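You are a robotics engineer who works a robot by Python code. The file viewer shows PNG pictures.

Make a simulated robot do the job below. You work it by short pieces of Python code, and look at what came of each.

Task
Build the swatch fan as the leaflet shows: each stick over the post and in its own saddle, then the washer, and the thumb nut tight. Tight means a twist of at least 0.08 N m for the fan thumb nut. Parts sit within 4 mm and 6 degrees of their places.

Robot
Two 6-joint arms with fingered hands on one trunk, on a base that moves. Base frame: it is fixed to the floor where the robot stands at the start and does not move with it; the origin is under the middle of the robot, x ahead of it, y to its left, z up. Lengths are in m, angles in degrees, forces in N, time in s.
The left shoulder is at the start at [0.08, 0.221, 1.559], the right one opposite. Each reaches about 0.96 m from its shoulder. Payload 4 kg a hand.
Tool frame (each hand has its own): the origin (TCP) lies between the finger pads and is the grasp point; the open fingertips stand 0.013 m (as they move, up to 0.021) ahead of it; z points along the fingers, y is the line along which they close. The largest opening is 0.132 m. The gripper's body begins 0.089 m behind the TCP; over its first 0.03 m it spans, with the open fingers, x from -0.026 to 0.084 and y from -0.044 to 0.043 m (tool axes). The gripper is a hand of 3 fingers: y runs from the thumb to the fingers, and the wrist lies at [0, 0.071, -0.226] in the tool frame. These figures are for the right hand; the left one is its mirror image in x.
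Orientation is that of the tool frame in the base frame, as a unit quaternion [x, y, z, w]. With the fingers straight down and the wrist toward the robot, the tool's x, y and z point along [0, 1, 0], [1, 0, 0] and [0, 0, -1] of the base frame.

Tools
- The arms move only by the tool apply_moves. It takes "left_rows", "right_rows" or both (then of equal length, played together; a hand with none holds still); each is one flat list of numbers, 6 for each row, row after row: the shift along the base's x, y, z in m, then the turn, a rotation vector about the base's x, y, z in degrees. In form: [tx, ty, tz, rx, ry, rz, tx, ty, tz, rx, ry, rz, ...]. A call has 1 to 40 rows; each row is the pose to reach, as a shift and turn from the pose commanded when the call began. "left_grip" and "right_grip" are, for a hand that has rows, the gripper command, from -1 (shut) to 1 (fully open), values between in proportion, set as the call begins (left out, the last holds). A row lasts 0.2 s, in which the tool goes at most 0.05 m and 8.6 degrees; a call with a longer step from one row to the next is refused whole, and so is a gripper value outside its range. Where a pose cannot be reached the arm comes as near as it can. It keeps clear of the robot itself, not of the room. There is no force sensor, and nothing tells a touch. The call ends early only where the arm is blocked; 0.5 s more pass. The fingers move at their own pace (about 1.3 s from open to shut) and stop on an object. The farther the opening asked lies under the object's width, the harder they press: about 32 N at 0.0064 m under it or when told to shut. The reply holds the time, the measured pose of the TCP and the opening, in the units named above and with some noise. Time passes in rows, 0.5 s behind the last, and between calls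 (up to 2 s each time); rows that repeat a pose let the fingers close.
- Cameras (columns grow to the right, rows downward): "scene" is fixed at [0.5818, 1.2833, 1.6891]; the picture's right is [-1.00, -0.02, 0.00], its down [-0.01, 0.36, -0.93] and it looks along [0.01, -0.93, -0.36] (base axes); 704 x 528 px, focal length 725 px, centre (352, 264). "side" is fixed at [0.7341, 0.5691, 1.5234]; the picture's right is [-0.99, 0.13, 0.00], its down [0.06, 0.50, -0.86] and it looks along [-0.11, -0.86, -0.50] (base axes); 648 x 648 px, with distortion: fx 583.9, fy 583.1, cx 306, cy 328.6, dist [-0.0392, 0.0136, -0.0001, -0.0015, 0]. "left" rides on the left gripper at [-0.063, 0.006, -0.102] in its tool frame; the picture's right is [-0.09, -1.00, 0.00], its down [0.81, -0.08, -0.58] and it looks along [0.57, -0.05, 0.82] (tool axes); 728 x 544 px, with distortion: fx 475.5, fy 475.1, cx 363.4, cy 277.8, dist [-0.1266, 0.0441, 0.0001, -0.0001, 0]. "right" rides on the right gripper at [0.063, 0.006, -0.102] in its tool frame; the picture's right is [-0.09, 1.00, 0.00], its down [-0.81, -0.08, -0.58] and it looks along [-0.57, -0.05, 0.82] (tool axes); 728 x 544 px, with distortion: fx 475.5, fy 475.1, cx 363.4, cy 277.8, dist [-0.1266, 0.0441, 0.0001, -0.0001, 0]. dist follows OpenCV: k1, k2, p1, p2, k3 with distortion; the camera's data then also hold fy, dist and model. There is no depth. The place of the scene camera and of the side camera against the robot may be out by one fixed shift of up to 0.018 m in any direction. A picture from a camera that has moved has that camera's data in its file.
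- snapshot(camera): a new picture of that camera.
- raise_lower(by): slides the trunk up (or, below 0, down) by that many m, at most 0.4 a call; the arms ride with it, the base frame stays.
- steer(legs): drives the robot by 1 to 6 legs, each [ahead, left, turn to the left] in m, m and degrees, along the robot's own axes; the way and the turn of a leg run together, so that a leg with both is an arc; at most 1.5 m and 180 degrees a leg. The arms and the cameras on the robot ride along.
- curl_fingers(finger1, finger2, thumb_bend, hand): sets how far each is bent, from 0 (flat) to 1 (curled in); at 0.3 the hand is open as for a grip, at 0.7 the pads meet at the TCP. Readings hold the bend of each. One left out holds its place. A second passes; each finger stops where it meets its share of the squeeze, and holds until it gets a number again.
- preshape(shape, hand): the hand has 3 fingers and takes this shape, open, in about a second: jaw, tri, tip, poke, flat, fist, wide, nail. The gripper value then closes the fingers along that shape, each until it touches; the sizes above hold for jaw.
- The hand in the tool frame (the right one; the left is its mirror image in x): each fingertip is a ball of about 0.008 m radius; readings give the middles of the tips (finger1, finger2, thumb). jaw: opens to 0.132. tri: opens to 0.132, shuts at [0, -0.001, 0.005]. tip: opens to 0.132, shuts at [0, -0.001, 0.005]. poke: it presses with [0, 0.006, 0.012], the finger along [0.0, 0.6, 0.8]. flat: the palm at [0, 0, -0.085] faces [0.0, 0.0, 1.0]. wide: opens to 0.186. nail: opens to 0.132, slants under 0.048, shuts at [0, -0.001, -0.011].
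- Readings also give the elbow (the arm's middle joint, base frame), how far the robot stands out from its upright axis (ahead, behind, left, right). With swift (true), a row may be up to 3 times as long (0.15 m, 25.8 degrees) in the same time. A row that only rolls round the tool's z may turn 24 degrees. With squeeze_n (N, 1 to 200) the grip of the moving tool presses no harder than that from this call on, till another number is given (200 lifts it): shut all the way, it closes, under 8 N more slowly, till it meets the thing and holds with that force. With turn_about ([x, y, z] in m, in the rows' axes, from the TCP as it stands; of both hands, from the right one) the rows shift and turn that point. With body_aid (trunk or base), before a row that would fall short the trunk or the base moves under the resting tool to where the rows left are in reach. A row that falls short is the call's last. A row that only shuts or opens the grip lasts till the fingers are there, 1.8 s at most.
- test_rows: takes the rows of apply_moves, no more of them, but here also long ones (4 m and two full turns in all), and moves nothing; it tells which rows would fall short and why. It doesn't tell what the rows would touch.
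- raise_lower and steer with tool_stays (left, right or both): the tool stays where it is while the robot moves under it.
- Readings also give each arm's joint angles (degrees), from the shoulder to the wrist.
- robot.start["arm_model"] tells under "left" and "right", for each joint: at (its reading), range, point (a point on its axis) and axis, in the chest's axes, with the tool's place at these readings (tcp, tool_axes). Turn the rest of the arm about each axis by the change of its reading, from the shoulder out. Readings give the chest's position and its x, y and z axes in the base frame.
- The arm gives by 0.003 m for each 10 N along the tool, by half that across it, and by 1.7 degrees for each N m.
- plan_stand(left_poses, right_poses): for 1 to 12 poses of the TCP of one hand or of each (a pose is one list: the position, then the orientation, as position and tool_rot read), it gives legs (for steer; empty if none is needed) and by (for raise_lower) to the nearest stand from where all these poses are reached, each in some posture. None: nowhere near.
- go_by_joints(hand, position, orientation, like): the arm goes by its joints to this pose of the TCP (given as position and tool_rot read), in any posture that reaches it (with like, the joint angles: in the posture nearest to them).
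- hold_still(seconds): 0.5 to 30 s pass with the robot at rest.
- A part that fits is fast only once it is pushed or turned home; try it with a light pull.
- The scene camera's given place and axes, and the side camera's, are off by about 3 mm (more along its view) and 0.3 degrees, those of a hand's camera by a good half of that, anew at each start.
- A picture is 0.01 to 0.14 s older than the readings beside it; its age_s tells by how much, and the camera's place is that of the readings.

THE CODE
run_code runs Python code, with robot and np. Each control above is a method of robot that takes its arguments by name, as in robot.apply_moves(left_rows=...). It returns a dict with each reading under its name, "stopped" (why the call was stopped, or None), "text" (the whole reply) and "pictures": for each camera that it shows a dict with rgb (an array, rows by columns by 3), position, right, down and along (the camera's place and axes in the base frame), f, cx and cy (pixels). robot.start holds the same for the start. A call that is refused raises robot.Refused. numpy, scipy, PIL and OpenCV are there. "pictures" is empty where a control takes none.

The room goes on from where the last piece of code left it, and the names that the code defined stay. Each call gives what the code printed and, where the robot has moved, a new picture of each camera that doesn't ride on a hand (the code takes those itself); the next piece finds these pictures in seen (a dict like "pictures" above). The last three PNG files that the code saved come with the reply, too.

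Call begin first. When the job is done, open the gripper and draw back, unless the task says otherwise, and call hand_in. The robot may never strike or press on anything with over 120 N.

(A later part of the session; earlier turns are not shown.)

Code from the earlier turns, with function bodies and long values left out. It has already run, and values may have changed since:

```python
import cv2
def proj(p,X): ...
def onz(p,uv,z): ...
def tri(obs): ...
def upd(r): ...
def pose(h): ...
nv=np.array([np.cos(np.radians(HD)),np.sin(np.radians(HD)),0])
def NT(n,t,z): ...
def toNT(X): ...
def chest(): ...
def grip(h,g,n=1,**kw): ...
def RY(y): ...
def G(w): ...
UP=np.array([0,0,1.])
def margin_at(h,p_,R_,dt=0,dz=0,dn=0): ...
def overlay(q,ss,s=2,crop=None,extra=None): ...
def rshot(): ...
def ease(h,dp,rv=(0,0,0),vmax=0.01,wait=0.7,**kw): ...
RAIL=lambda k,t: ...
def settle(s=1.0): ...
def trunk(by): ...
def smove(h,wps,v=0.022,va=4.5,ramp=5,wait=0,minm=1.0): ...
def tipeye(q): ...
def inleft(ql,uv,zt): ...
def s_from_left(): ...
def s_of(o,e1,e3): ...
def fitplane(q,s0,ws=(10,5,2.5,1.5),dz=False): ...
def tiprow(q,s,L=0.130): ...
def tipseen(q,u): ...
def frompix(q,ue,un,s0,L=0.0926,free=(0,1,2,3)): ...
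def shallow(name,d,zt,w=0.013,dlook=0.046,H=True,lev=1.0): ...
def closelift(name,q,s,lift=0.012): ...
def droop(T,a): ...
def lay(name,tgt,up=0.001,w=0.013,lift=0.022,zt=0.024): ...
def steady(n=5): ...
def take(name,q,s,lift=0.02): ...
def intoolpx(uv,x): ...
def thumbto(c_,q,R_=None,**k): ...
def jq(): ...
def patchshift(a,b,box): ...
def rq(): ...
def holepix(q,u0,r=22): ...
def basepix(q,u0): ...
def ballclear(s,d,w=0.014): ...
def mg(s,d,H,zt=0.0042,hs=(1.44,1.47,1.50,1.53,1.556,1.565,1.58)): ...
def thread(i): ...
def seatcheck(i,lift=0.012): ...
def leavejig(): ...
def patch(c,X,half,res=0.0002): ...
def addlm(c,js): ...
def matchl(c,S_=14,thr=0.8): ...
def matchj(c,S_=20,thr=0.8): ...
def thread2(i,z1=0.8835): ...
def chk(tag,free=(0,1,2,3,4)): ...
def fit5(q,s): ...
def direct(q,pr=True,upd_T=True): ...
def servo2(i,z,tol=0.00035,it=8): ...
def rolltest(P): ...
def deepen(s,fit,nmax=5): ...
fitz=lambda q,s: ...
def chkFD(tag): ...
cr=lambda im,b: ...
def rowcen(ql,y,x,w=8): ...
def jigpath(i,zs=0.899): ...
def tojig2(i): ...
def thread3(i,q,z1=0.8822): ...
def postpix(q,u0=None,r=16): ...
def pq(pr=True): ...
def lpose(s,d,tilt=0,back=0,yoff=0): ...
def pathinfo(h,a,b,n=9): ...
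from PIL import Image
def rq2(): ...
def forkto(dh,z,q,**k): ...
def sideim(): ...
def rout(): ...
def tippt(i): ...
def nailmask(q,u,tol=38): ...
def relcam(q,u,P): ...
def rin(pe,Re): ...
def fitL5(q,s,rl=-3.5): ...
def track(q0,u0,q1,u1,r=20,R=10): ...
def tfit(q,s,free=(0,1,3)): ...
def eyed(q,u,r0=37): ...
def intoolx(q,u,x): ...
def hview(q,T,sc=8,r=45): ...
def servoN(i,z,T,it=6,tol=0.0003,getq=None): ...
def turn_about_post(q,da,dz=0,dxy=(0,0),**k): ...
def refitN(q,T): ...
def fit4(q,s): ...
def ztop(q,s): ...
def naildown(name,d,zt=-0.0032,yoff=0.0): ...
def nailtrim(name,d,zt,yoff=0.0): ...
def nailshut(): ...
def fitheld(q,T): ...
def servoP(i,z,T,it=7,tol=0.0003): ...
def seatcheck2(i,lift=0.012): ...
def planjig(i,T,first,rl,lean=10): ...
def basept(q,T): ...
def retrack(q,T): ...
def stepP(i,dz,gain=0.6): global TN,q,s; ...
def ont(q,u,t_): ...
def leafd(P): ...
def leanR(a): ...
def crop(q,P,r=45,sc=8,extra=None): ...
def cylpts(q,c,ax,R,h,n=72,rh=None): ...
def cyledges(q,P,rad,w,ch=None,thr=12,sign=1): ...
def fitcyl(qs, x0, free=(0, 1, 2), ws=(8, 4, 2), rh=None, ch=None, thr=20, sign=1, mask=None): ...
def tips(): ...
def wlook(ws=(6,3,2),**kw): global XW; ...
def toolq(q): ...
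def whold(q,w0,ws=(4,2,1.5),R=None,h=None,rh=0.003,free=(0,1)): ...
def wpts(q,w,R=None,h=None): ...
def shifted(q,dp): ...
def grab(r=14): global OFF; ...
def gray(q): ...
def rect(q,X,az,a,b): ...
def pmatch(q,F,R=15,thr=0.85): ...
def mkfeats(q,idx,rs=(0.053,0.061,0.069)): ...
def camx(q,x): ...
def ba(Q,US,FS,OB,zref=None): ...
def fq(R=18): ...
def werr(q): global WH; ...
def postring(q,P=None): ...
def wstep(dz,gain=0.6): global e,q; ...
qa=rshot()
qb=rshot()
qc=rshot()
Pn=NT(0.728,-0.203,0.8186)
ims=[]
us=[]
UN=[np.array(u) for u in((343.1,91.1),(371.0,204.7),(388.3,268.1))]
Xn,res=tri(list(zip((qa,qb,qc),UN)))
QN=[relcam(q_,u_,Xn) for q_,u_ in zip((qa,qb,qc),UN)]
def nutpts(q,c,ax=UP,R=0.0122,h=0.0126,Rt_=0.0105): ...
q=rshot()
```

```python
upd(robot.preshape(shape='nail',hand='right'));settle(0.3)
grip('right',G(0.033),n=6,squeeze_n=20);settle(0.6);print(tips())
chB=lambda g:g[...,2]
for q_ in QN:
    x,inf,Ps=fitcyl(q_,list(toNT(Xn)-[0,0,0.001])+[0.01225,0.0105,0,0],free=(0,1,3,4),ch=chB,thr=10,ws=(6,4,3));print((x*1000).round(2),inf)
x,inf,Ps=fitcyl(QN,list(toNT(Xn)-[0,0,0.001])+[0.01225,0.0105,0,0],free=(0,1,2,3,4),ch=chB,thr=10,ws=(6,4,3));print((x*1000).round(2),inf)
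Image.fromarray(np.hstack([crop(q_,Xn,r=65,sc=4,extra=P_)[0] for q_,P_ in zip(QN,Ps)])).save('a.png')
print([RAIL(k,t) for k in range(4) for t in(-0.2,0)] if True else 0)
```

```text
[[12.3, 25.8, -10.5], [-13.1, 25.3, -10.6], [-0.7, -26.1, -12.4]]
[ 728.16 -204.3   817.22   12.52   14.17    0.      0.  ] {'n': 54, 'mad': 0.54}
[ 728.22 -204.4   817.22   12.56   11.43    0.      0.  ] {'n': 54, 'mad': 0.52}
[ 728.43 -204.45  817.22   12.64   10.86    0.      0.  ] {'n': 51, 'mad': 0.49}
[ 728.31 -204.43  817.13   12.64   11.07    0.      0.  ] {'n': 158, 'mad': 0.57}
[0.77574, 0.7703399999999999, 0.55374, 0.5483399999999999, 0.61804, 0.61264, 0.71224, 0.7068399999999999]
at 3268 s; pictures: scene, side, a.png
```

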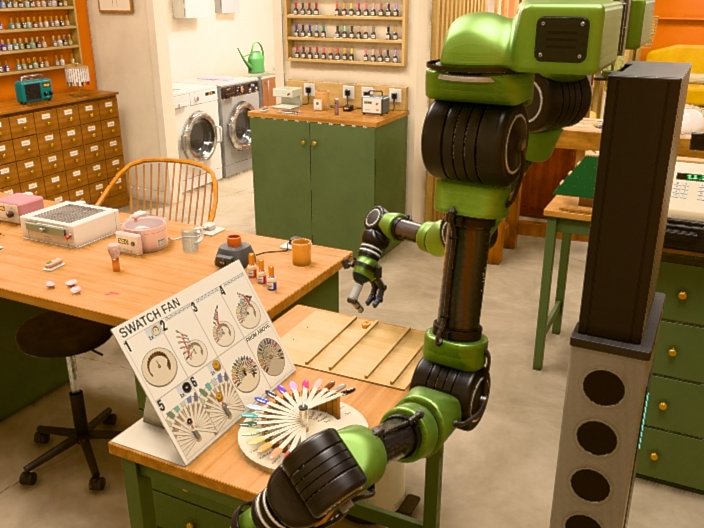

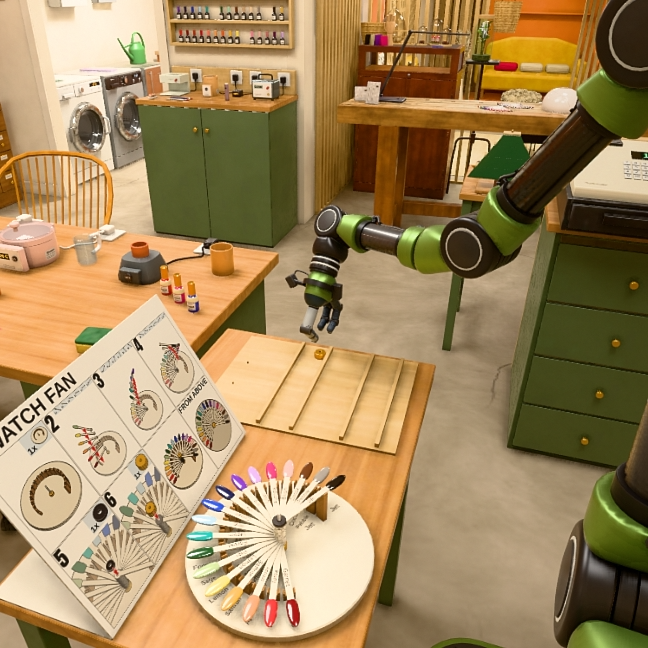

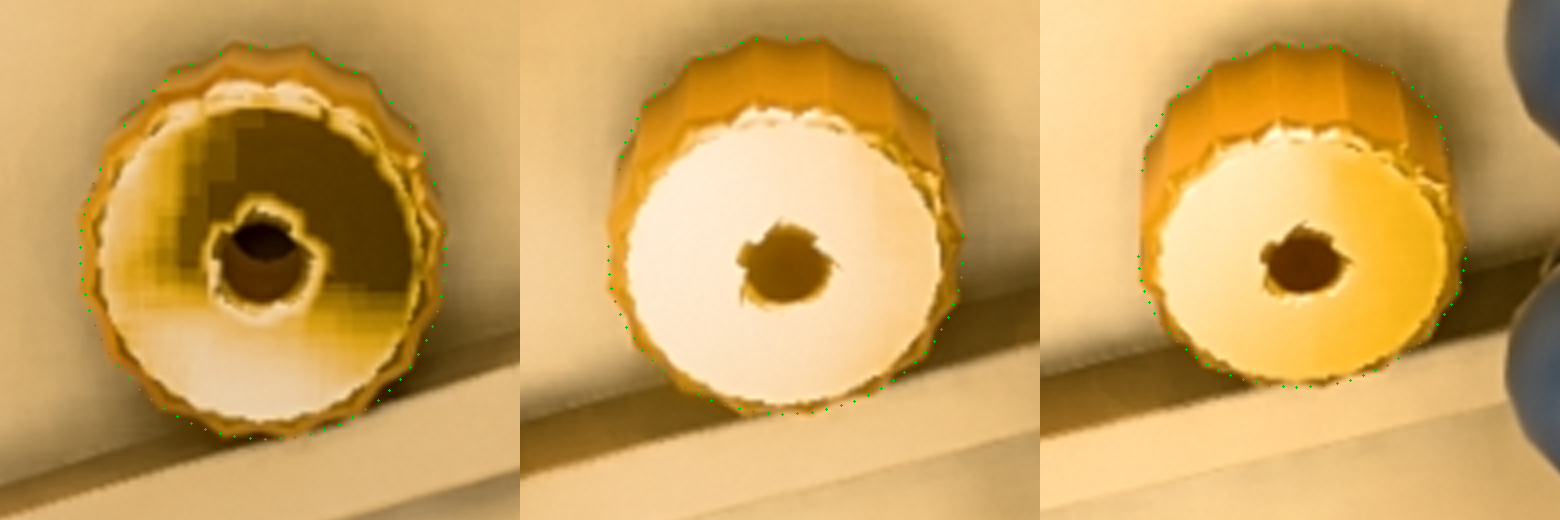

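```python
RN=0.0126;HN=0.011
XN=np.array([0.7283,-0.2044,0.8172,RN,HN,0,0])
def ballmask(q,e):
    B=[q['tp']+q['TR']@t for t in q['tips']];ok=np.ones(len(e),bool)
    for b,sg in zip(B,(1,1,-1)):
        for d in(0,0.006,0.012,0.018):
            c=b+q['TR']@np.array([0,sg*d,-d*0.3]);u=proj(q,c)[0];r=475*0.0088/((c-q['position'])@q['along'])+2
            ok&=np.linalg.norm(e-u,axis=1)>r
    return ok
def nlook(ws=(6,4,3),free=(0,1,2),q=None):
    global XN
    q=q or rshot();x,inf,Ps=fitcyl(q,XN,free=free,ws=ws,ch=chB,thr=10,mask=ballmask);XN=x;w=q['TR'].T@(NT(*x[:3])-q['tp'])
    print('nut',(x[:3]*1000).round(1),inf,'in tool',(w*1000).round(1),'tcp z %.4f'%q['tp'][2],tips());return q,w,Ps[0]
R_=RY(-74);print([margin_at('right',NT(*XN[:3])+R_.apply([0.0045,0,-z]),R_)[0] for z in(0.03,0.01,-0.013)])
smove('right',[(NT(*XN[:3])+R_.apply([0.0045,0,-0.012]),R_)],v=0.012,va=5,wait=0.8)
q,w,P_=nlook(ws=(10,6,4,3));ims=[overlay(q,[],s=3,crop=(270,150,460,390),extra=P_)]
ease('right',q['TR']@(w-np.array([-0.0045,-0.0005,0.002])),wait=0.7,vmax=0.004)
q,w,P_=nlook();ims.append(overlay(q,[],s=3,crop=(270,150,460,390),extra=P_))
Image.fromarray(np.hstack(ims)).save('a.png')
```

```text
[np.float64(10.184788290052538), np.float64(15.39742091506919), -99]
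nut [ 729.7 -205.5  816. ] {'n': 51, 'mad': 0.6} in tool [-5.3 -0.1 12.4] tcp z 0.8284 [[12.3, 25.8, -10.5], [-13.1, 25.3, -10.6], [-0.7, -26.1, -12.4]]
nut [ 728.6 -204.9  816.4] {'n': 43, 'mad': 0.52} in tool [-5.  -0.3  2.3] tcp z 0.8187 [[12.3, 25.8, -10.5], [-13.1, 25.3, -10.6], [-0.7, -26.1, -12.4]]
at 3273 s; pictures: scene, side, a.png
```

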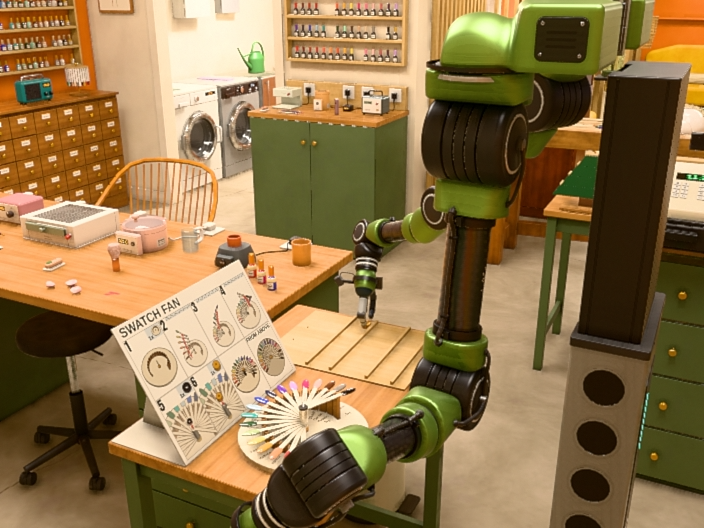

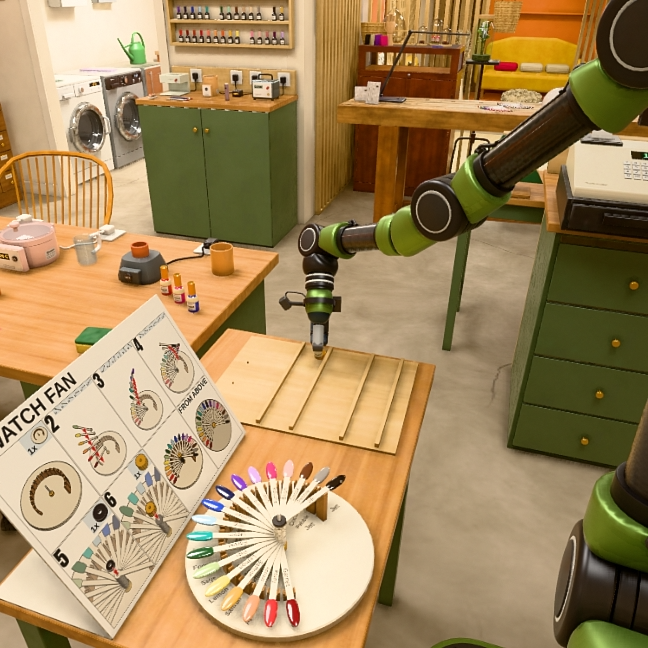

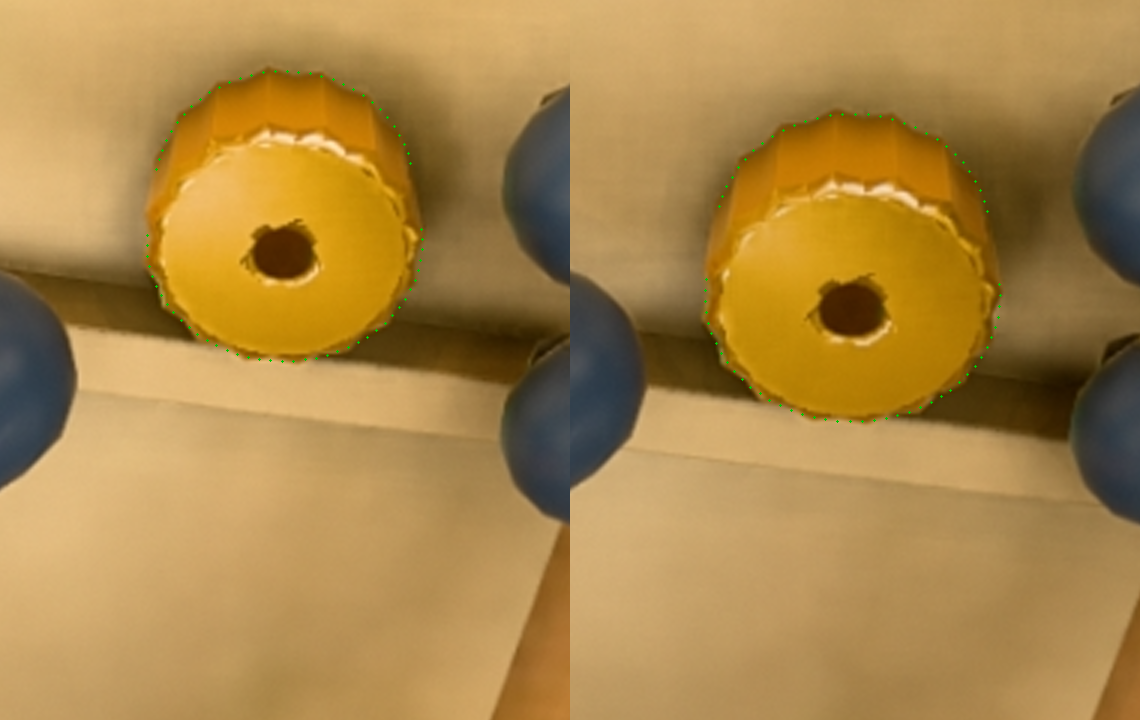

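```python
ease('right',UP*0.005,wait=0.1);trunk(-0.03)
print([margin_at('right',NT(*XN[:3])+R_.apply([0.0045,0,-z]),R_)[0] for z in(0.03,0.01,-0.014)])
q,w,P_=nlook(ws=(10,6,4,3));ims=[];t0=np.array(tips())
for zt in(0.0,-0.005,-0.009,-0.011,-0.0125):
    ease('right',q['TR']@(w-np.array([-0.005,-0.0005,zt])),wait=0.7,vmax=0.003)
    q,w,P_=nlook();ims.append(overlay(q,[],s=2.5,crop=(250,150,490,390),extra=P_))
    if abs(w[2]-zt)>0.0015 or np.abs(np.array(tips())-t0).max()>0.3: break
Image.fromarray(np.hstack(ims[-3:])).save('a.png')
```

```text
chest [0.1774 0.22   1.4459] [ 0.7325 -0.2047  0.8226] [  28.6   33.1    0.    45.9   28.8 -107.3   47.3]
[np.float64(4.277549416147409), np.float64(8.205592423718215), np.float64(13.943605984058351)]
nut [ 727.8 -205.4  817.6] {'n': 50, 'mad': 0.48} in tool [-4.3 -0.4  7.4] tcp z 0.8249 [[12.3, 25.8, -10.5], [-13.1, 25.3, -10.6], [-0.7, -26.1, -12.4]]
nut [ 728.7 -204.2  816.8] {'n': 46, 'mad': 0.57} in tool [-5.  -0.1  0.6] tcp z 0.8173 [[12.3, 25.8, -10.5], [-13.1, 25.3, -10.6], [-0.7, -26.1, -12.4]]
nut [ 727.6 -206.   815. ] {'n': 47, 'mad': 0.63} in tool [-4.9 -0.7 -5.2] tcp z 0.8098 [[12.3, 25.8, -10.5], [-13.1, 25.3, -10.6], [-0.7, -26.1, -12.4]]
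nut [ 728.1 -205.2  817. ] {'n': 44, 'mad': 0.76} in tool [-5.3 -0.8 -9.3] tcp z 0.8077 [[12.3, 25.8, -10.5], [-13.1, 25.3, -10.6], [-0.7, -26.1, -12.4]]
nut [ 728.  -205.   816.8] {'n': 51, 'mad': 0.7} in tool [ -5.1  -0.2 -11.2] tcp z 0.8056 [[12.3, 25.8, -10.5], [-13.1, 25.3, -10.6], [-0.7, -26.1, -12.4]]
nut [ 727.8 -204.9  816.5] {'n': 57, 'mad': 0.66} in tool [ -5.2  -0.5 -11.1] tcp z 0.8054 [[12.3, 25.8, -10.5], [-13.1, 25.3, -10.6], [-0.7, -26.1, -12.4]]
at 3284 s; pictures: scene, side, a.png
```

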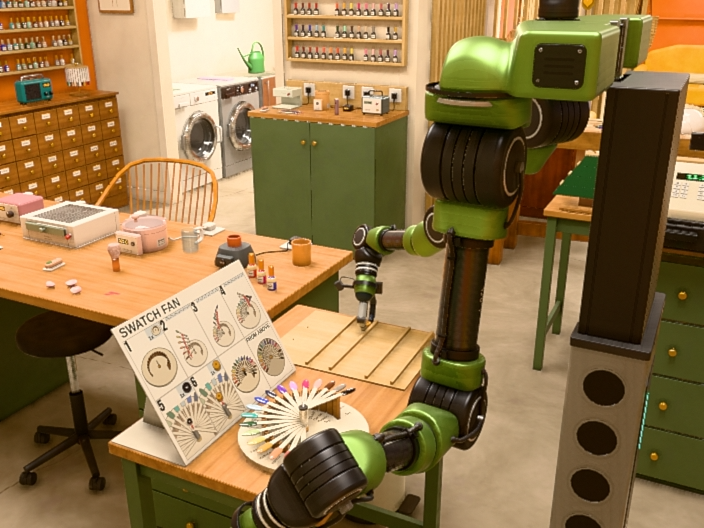

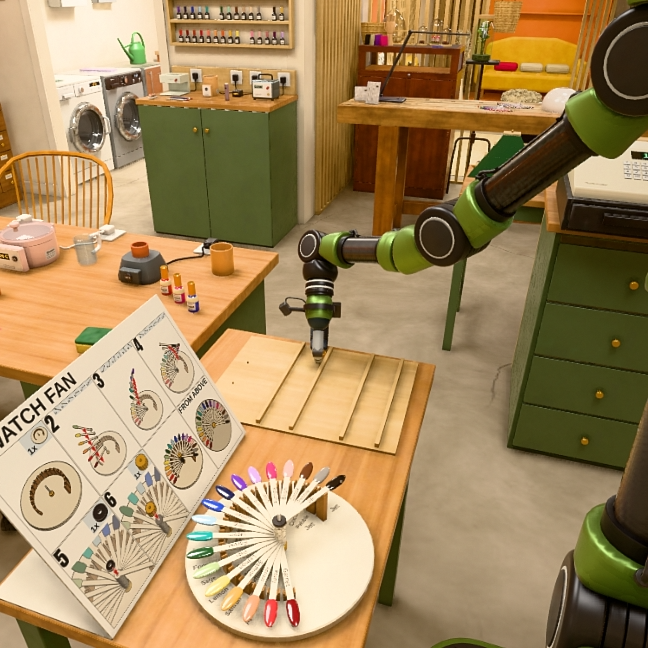

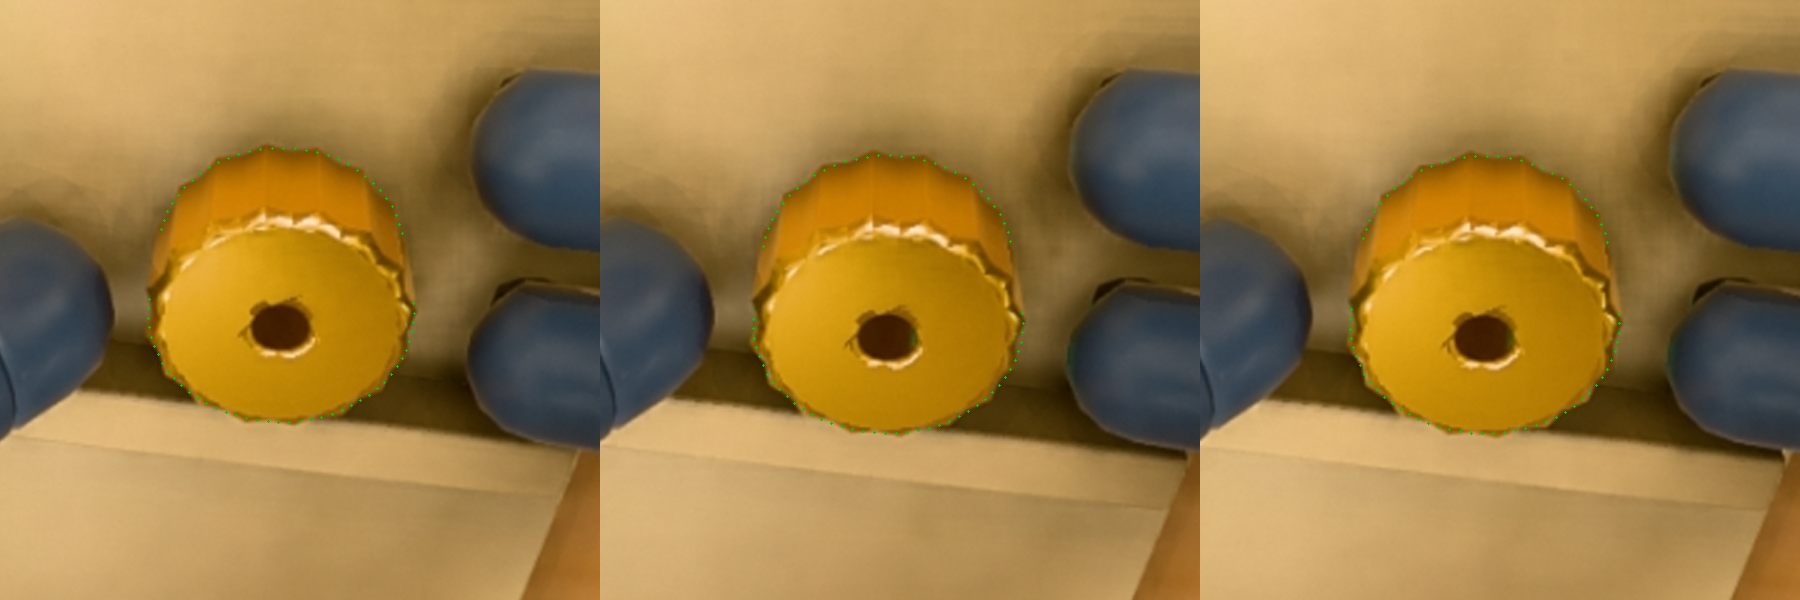

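```python
ease('right',UP*0.0009,wait=0.4,vmax=0.003)
grip('right',-1,squeeze_n=5);settle(1.0)
q0_=rshot();print(tips())
ease('right',UP*0.003+nv*0.001,wait=0.8,vmax=0.003)
q,w,P_=nlook(ws=(14,8,4,3))
Image.fromarray(np.hstack([overlay(q0_,[],s=3,crop=(250,150,490,390)),overlay(q,[],s=3,crop=(250,150,490,390),extra=P_)])).save('a.png')
```

```text
[[12.3, 13.7, -11.0], [-11.9, 18.4, -11.0], [-0.1, -19.1, -12.6]]
nut [ 729.8 -207.8  820.7] {'n': 20, 'mad': 0.54} in tool [ -4.4   1.3 -12.7] tcp z 0.8079 [[12.3, 13.7, -11.0], [-11.9, 18.4, -11.0], [-0.1, -19.1, -12.6]]
at 3289 s; pictures: scene, side, a.png
```

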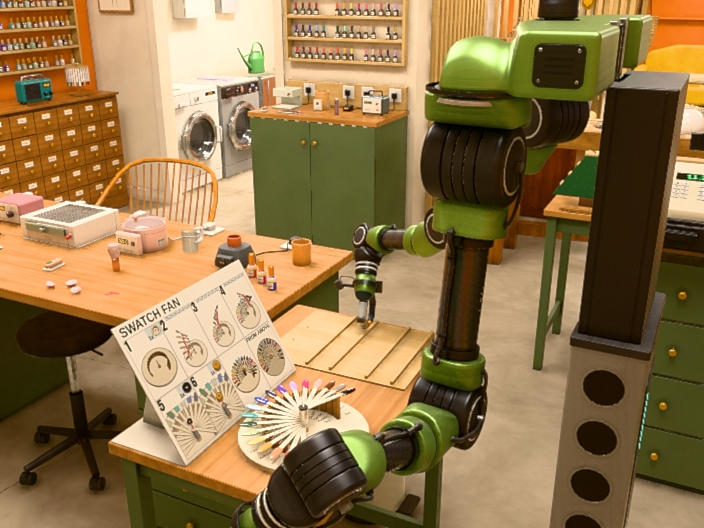

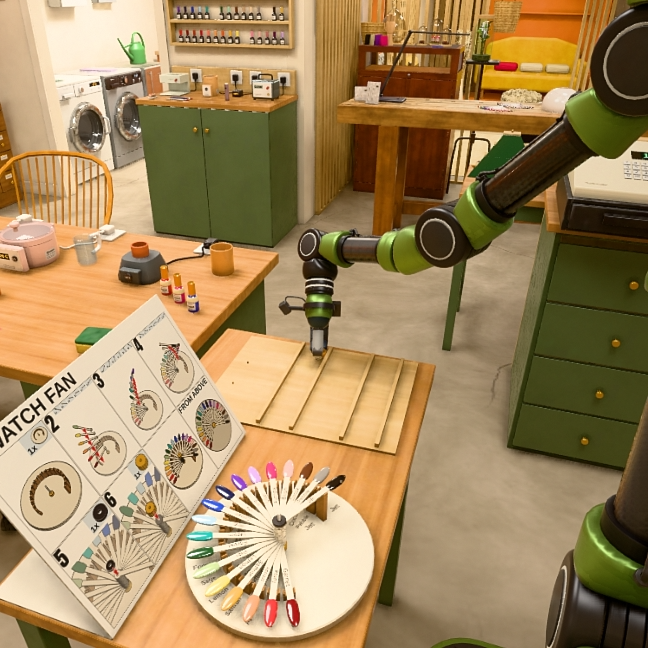

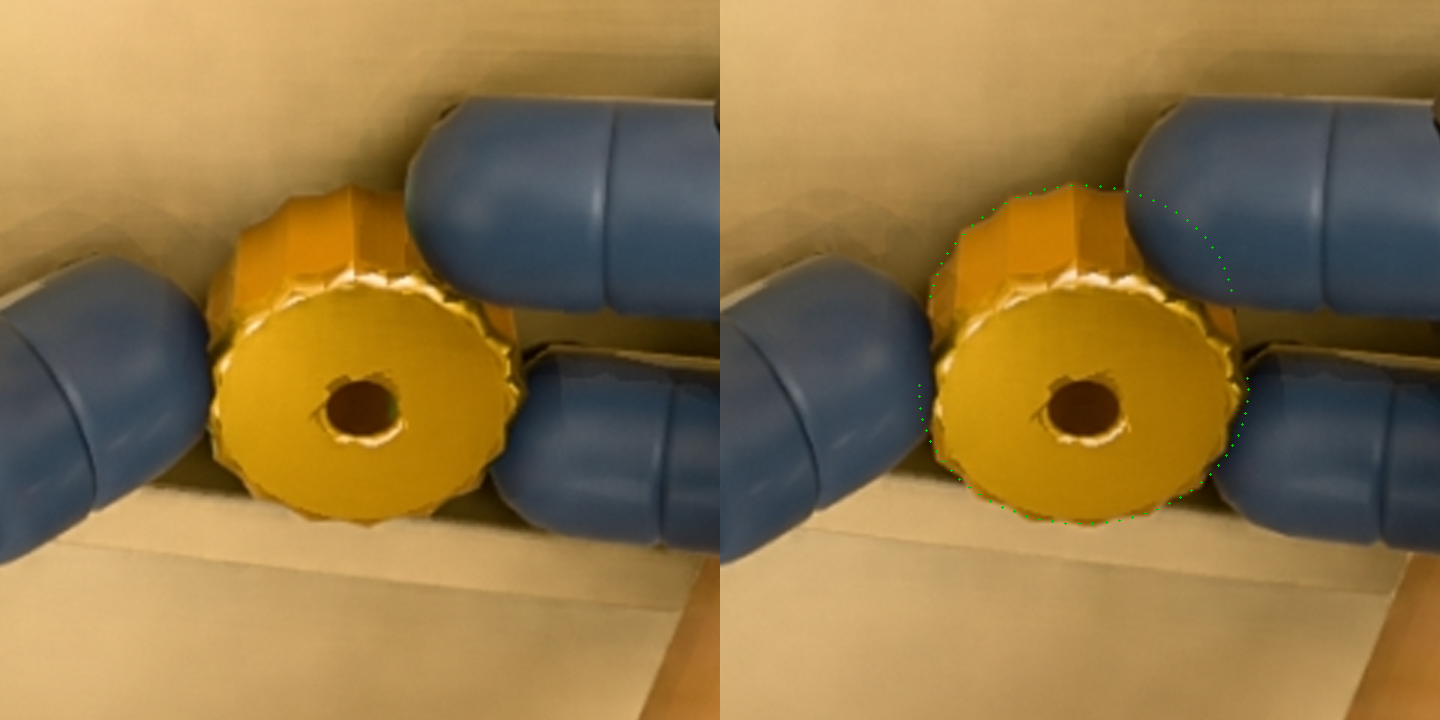

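```python
qn0=q;p0,R0=pose('right');BN=(345,265,395,305)
smove('right',[(p0+UP*0.012+nv*0.002,R0),(NT(0.70,-0.17,p0[2]+0.013),RY(-84)),(NT(0.668,-0.11,p0[2]+0.013),RY(-90)),(NT(0.668,-0.08,p0[2]+0.002),RY(-90))],v=0.01,va=2,wait=0.8)
q=rshot();print(patchshift(qn0,q,BN),tips(),toNT(q['tp']))
Image.fromarray(np.hstack([overlay(qn0,[],s=3,crop=(250,150,490,390)),overlay(q,[],s=3,crop=(250,150,490,390))])).save('a.png')
```

```text
(np.float64(-0.16), np.float64(0.68)) [[12.3, 13.7, -11.0], [-11.9, 18.4, -11.0], [-0.1, -19.1, -12.6]] [ 0.6691 -0.0787  0.8112]
at 3294 s; pictures: scene, side, a.png
```

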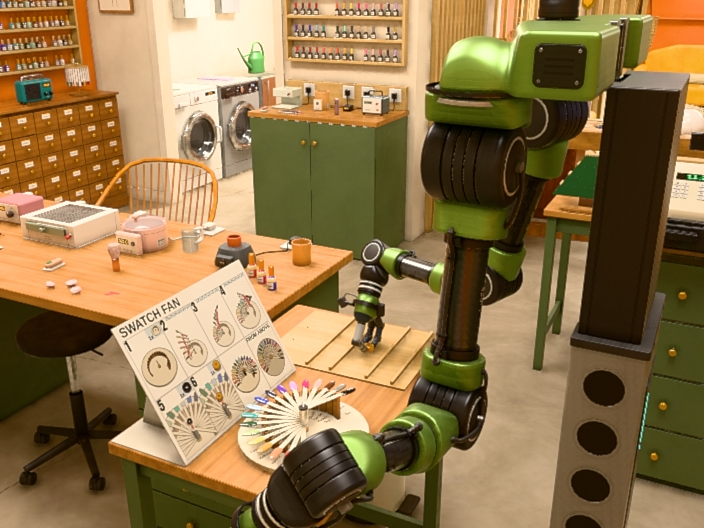

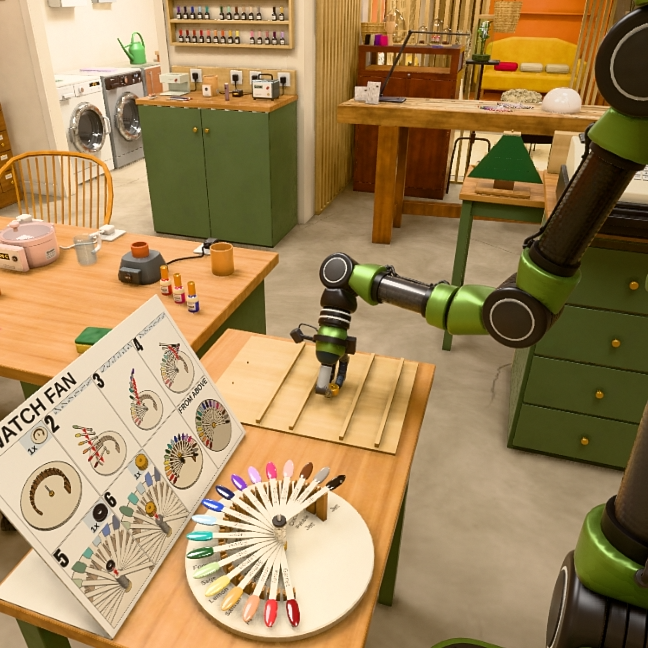

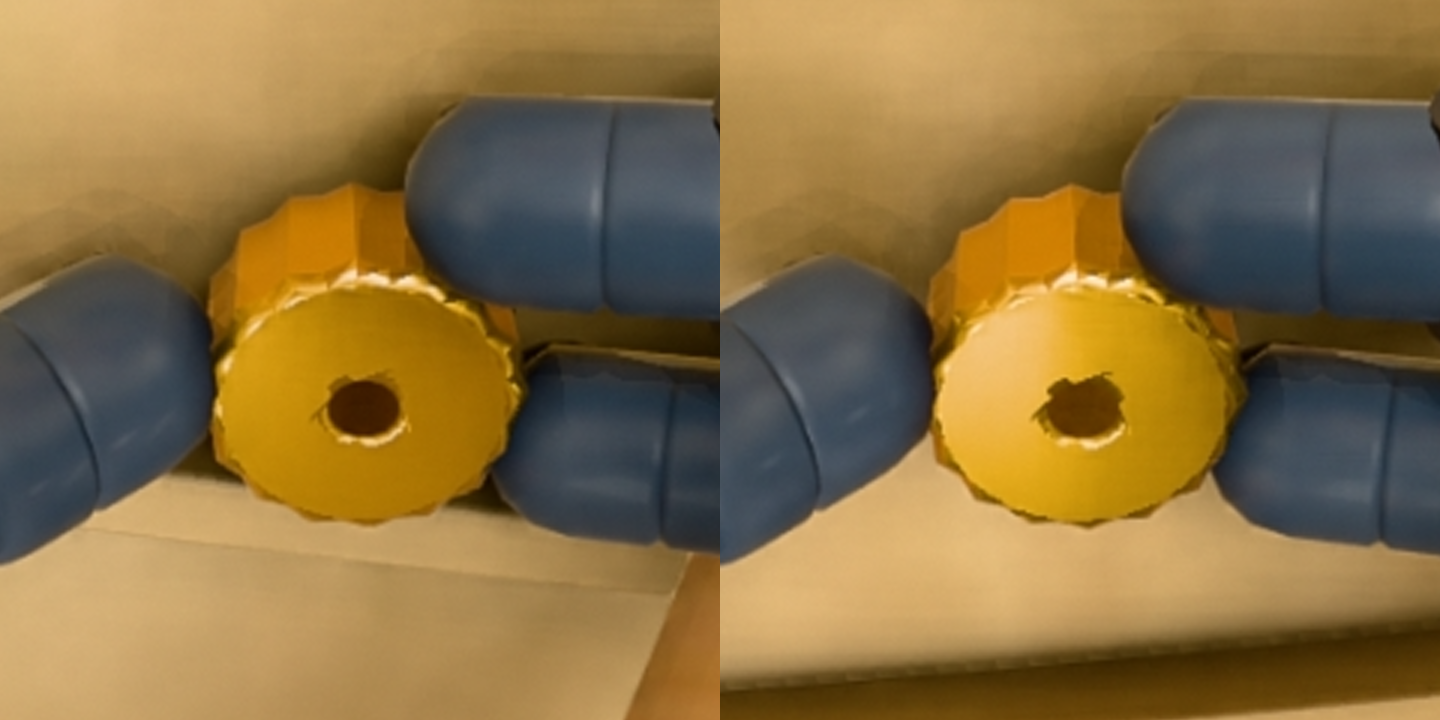

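```python
ease('right',-UP*0.0035,wait=0.3,vmax=0.002);print(toNT(rshot()['tp']))
ease('right',-UP*0.0017,wait=0.4,vmax=0.002);q=rshot();print(toNT(q['tp']),patchshift(qn0,q,BN))
Xn=q['tp']+q['TR']@np.array([-0.0044,0.0013,-0.0127])
grip('right',G(0.036),n=3,squeeze_n=8);settle(0.4)
ease('right',UP*0.018,wait=0.2,vmax=0.005);trunk(1.555-chest()[0][2])
p0,R0=pose('right');ease('right',Xn+nv*0.018+UP*0.006-p0,wait=0.8)
QN=[rshot()]
for k in range(2):
    ease('right',-nv*0.03,wait=0.9);QN.append(rshot())
XN[:3]=toNT(Xn);XS=[]
for q_ in QN:
    x,inf,Ps=fitcyl(q_,XN,free=(0,1,2),ch=chB,thr=10,ws=(14,8,4,3),mask=ballmask);XS.append(x);print((x*1000).round(2),inf,(toNT(NT(*x[:3])-q_['position'])*1000).round(2),toNT(q_['tp']))
Image.fromarray(np.hstack([crop(q_,NT(*x[:3]),r=65,sc=4,extra=cylpts(q_,NT(*x[:3]),UP,x[3],x[4])[0])[0] for q_,x in zip(QN,XS)])).save('a.png')
```

```text
[ 0.668  -0.0785  0.8077]
[ 0.6678 -0.0795  0.8049] (np.float64(-0.18), np.float64(0.77))
chest [0.1761 0.2199 1.5513] [ 0.668  -0.079   0.8224] [ 19.8  13.9   0.   57.1  37.2 -87.4  62.7]
[662.28 -81.42 816.57  12.6   11.     0.     0.  ] {'n': 65, 'mad': 0.5} [ -77.83    5.79 -109.28] [ 0.6811 -0.0821  0.8244]
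[663.17 -80.16 815.17  12.6   11.     0.     0.  ] {'n': 61, 'mad': 0.55} [ -48.96    5.79 -110.29] [ 0.653  -0.0807  0.8241]
[661.35 -81.41 814.16  12.6   11.     0.     0.  ] {'n': 44, 'mad': 0.86} [ -19.37    5.85 -110.7 ] [ 0.6216 -0.0821  0.8234]
at 3311 s; pictures: scene, side, a.png
```

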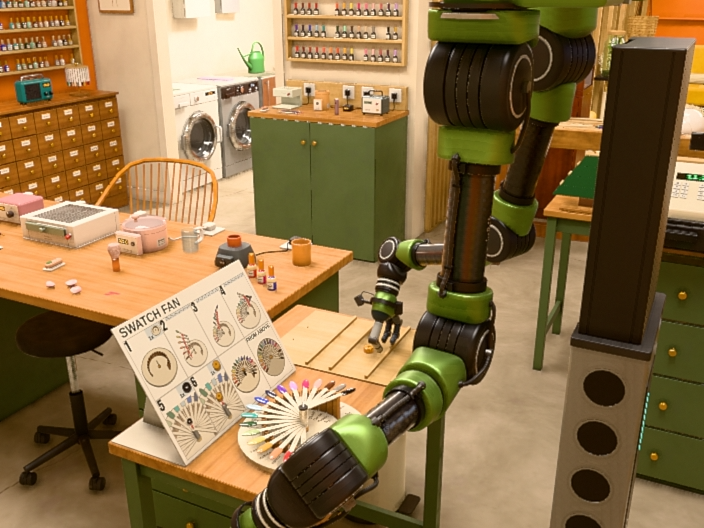

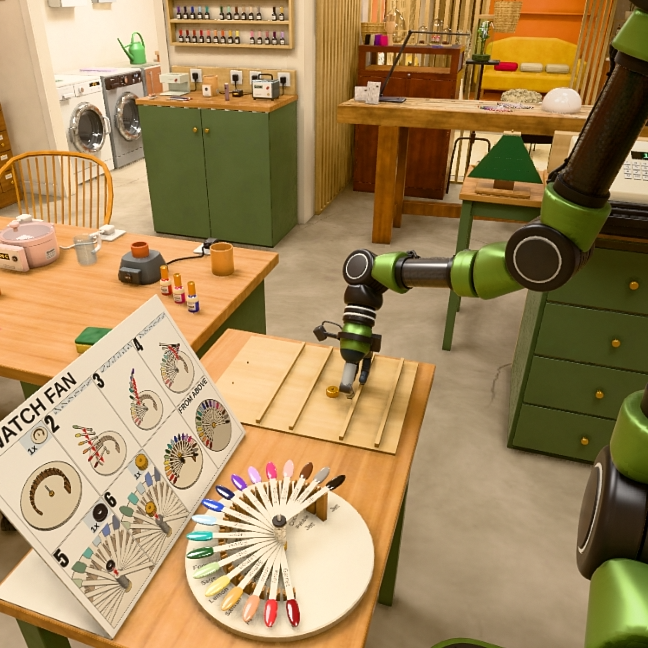

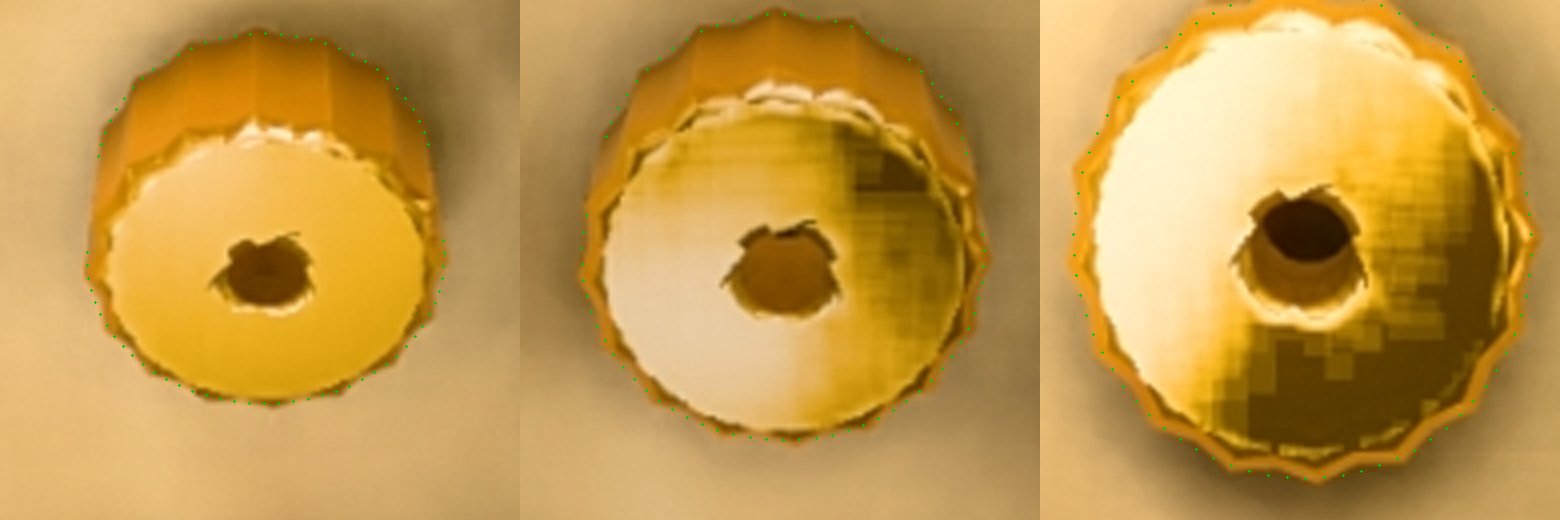

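```python
QM=[QN[2]]
for k in range(2):
    ease('right',nv*0.03,wait=0.9);QM.append(rshot())
for Qs,sg in((QN,-1),(QM,1)):
    c0=np.mean([q_['position']-nv*0.03*sg*k for k,q_ in enumerate(Qs)],0)
    Qc=[shifted(q_,c0+nv*0.03*sg*k-q_['position']) for k,q_ in enumerate(Qs)]
    for ch in(chB,lambda g:g[...,2]-0.35*g[...,0]):
        x,inf,Ps=fitcyl(Qc,XS[1],free=(0,1,2,3,4),ch=ch,thr=10,ws=(8,4,3),mask=ballmask);print((x*1000).round(2),inf,round((c0[2]-x[2])*1000,2))
        print('    ',[(fitcyl(q_,x,free=(0,1,2),ch=ch,thr=10,ws=(4,3),mask=ballmask)[0][:3]*1000).round(2).tolist() for q_ in Qc])
```

```text
[661.51 -80.93 814.05  12.69  11.89   0.     0.  ] {'n': 169, 'mad': 0.55} 111.34
     [[661.77, -80.93, 814.47], [661.4, -80.95, 813.82], [661.47, -80.92, 813.85]]
[661.32 -80.92 813.7   12.75  11.6    0.     0.  ] {'n': 191, 'mad': 0.68} 111.68
     [[661.6, -80.88, 814.09], [661.2, -80.95, 813.46], [661.11, -80.72, 812.55]]
[662.59 -80.9  816.63  12.44  11.82   0.     0.  ] {'n': 154, 'mad': 0.74} 109.46
     [[661.36, -80.46, 816.12], [662.35, -80.55, 815.79], [662.76, -81.16, 816.86]]
[662.27 -80.85 815.9   12.6   11.42   0.     0.  ] {'n': 170, 'mad': 0.74} 110.18
     [[661.09, -80.37, 814.99], [662.12, -80.57, 815.2], [662.38, -81.13, 816.13]]
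at 3317 s; pictures: scene, side
```

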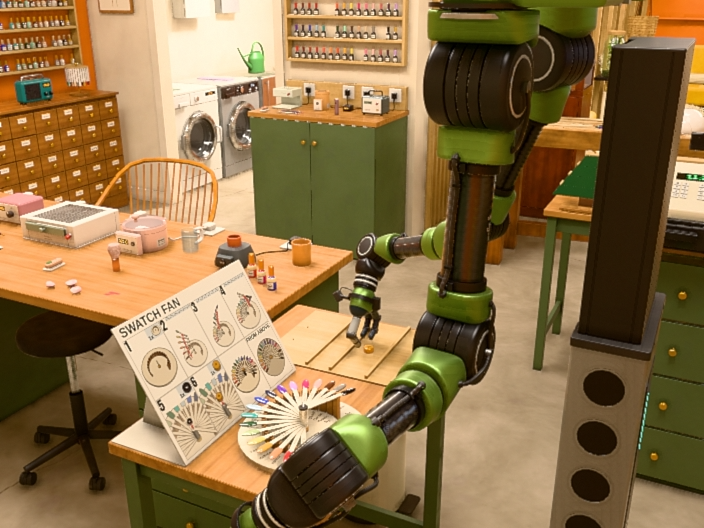

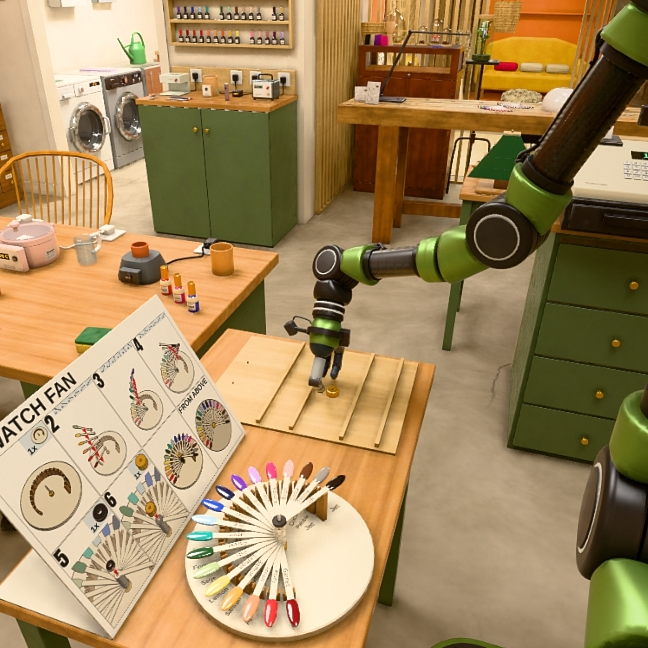

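```python
RN=0.01255;HN=0.0118;XN[3:5]=RN,HN
q,w,P_=nlook(ws=(14,8,4,3));ims=[]
ease('right',q['TR']@(w-np.array([0,-0.0005,0.004])),wait=0.7,vmax=0.006)
grip('right',G(0.031),n=3,squeeze_n=20);settle(0.3)
q,w,P_=nlook(ws=(8,4,3));t0=np.array(tips())
for zt in(-0.004,-0.009,-0.011,-0.0125,-0.014,-0.015):
    ease('right',q['TR']@((w-np.array([0,-0.0005,zt]))*[0.7,0.7,1]),wait=0.7,vmax=0.003)
    q,w,P_=nlook();ims.append(overlay(q,[],s=2.5,crop=(250,150,490,390),extra=P_))
    if abs(w[2]-zt)>0.0011: break
Image.fromarray(np.hstack(ims[-3:])).save('a.png')
```

```text
nut [662.3 -80.8 817.1] {'n': 65, 'mad': 0.53} in tool [-19.3  -0.2   8.5] tcp z 0.8257 [[12.5, 25.6, -10.5], [-12.1, 26.3, -11.4], [-0.1, -26.5, -12.3]]
nut [662.  -80.1 815.1] {'n': 66, 'mad': 0.51} in tool [-1.1 -0.7  4.2] tcp z 0.8192 [[12.2, 23.7, -10.7], [-12.1, 23.3, -10.7], [-0.4, -24.7, -11.6]]
nut [661.9 -81.3 815.3] {'n': 64, 'mad': 0.63} in tool [ 0.2 -0.9 -3.7] tcp z 0.8116 [[12.2, 23.7, -10.7], [-12.1, 23.3, -10.7], [-0.4, -24.7, -11.6]]
nut [661.9 -80.  814.7] {'n': 66, 'mad': 0.78} in tool [ 0.6 -1.  -9.7] tcp z 0.8050 [[12.2, 23.7, -10.7], [-12.1, 23.3, -10.7], [-0.4, -24.7, -11.6]]
nut [661.6 -80.3 817. ] {'n': 63, 'mad': 0.69} in tool [ -0.1   0.3 -10.9] tcp z 0.8061 [[12.2, 23.7, -10.7], [-12.1, 23.3, -10.7], [0.3, -24.7, -11.8]]
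nut [662.5 -81.3 814.9] {'n': 65, 'mad': 0.59} in tool [ -0.7  -0.8 -10.3] tcp z 0.8045 [[12.2, 23.7, -10.7], [-12.1, 23.3, -10.7], [0.3, -24.7, -12.6]]
at 3327 s; pictures: scene, side, a.png
```

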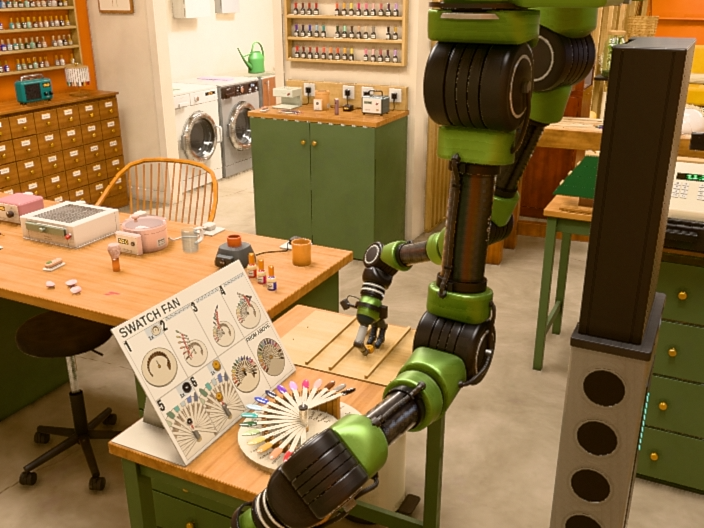

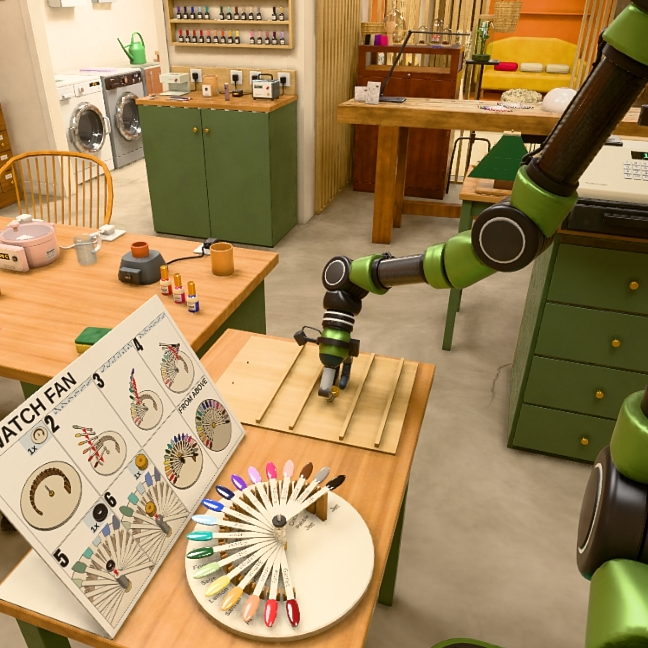

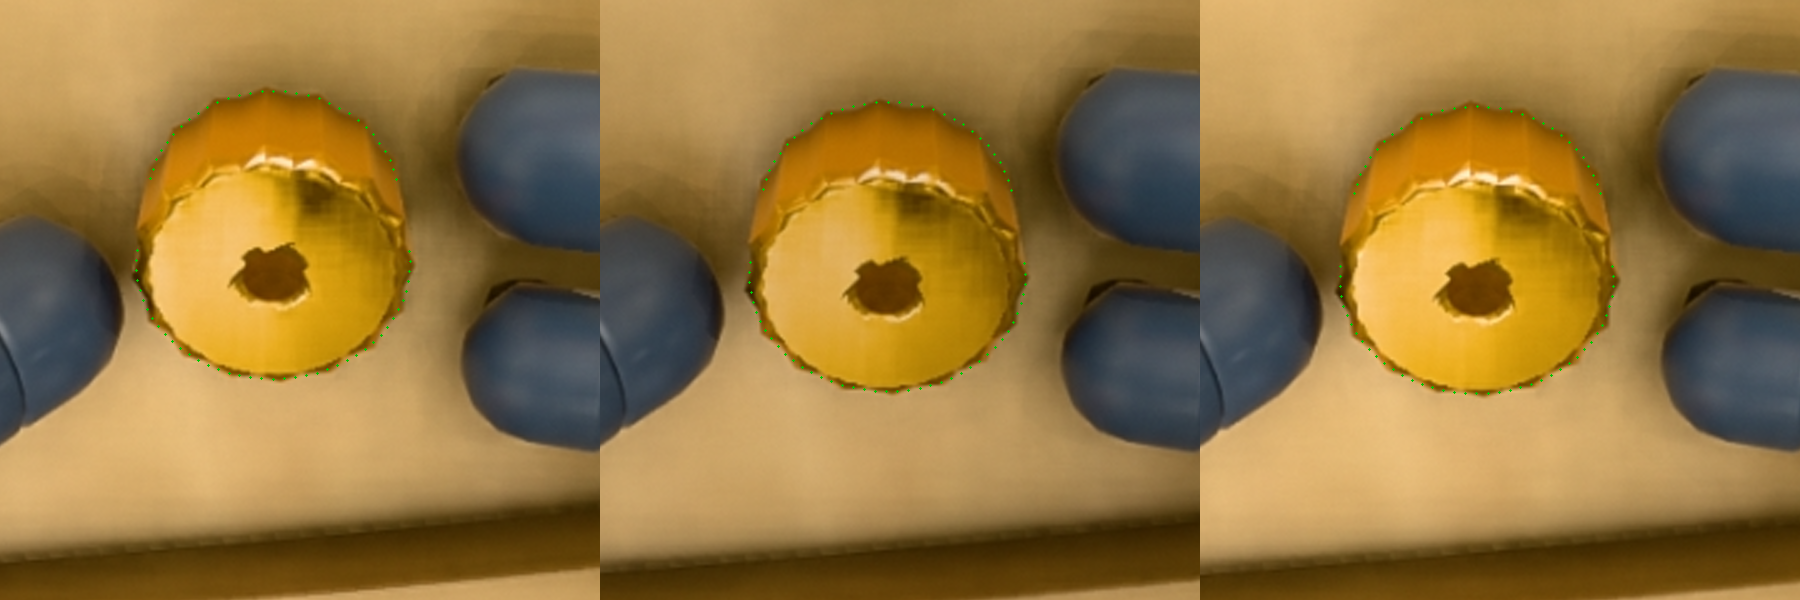

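```python
RN=0.01225;HN=0.0115;XN[3:5]=RN,HN
q,w,P_=nlook()
ease('right',UP*0.0016+q['TR']@np.r_[w[:2]-[0,-0.0003],0]*0.9,wait=0.6,vmax=0.003)
q,w,P_=nlook();qpre=q;wpre=w
grip('right',-1,squeeze_n=6);settle(1.0)
qn0=rshot();print(tips())
ease('right',UP*0.004,wait=0.8,vmax=0.003)
qn1=rshot();print(tips())
def circ3(T):
    T=np.array(T)[:,:2];A=2*(T[:2]-T[2]);b=(T[:2]**2).sum(1)-(T[2]**2).sum();c=np.linalg.solve(A,b);return c.round(2),np.linalg.norm(T[0]-c).round(2)
print(circ3(tips()))
Image.fromarray(np.hstack([overlay(x,[],s=3.5,crop=(280,170,450,340)) for x in(qpre,qn0,qn1)])).save('a.png')
```

```text
nut [664.1 -81.6 817.3] {'n': 65, 'mad': 0.59} in tool [  0.9  -0.6 -12.8] tcp z 0.8045 [[12.2, 23.7, -10.7], [-12.1, 23.3, -10.7], [0.3, -24.7, -12.6]]
nut [664.2 -80.3 816.8] {'n': 65, 'mad': 0.69} in tool [  0.5   0.1 -12.3] tcp z 0.8045 [[12.2, 23.7, -10.7], [-12.1, 23.3, -10.7], [-0.8, -23.3, -11.8]]
[[12.4, 17.7, -10.8], [-11.8, 16.0, -11.0], [0.3, -17.9, -12.3]]
[[11.7, 18.0, -10.5], [-11.8, 16.0, -11.0], [0.3, -17.9, -12.3]]
(array([1.26, 1.55]), np.float64(19.48))
at 3332 s; pictures: scene, side, a.png
```

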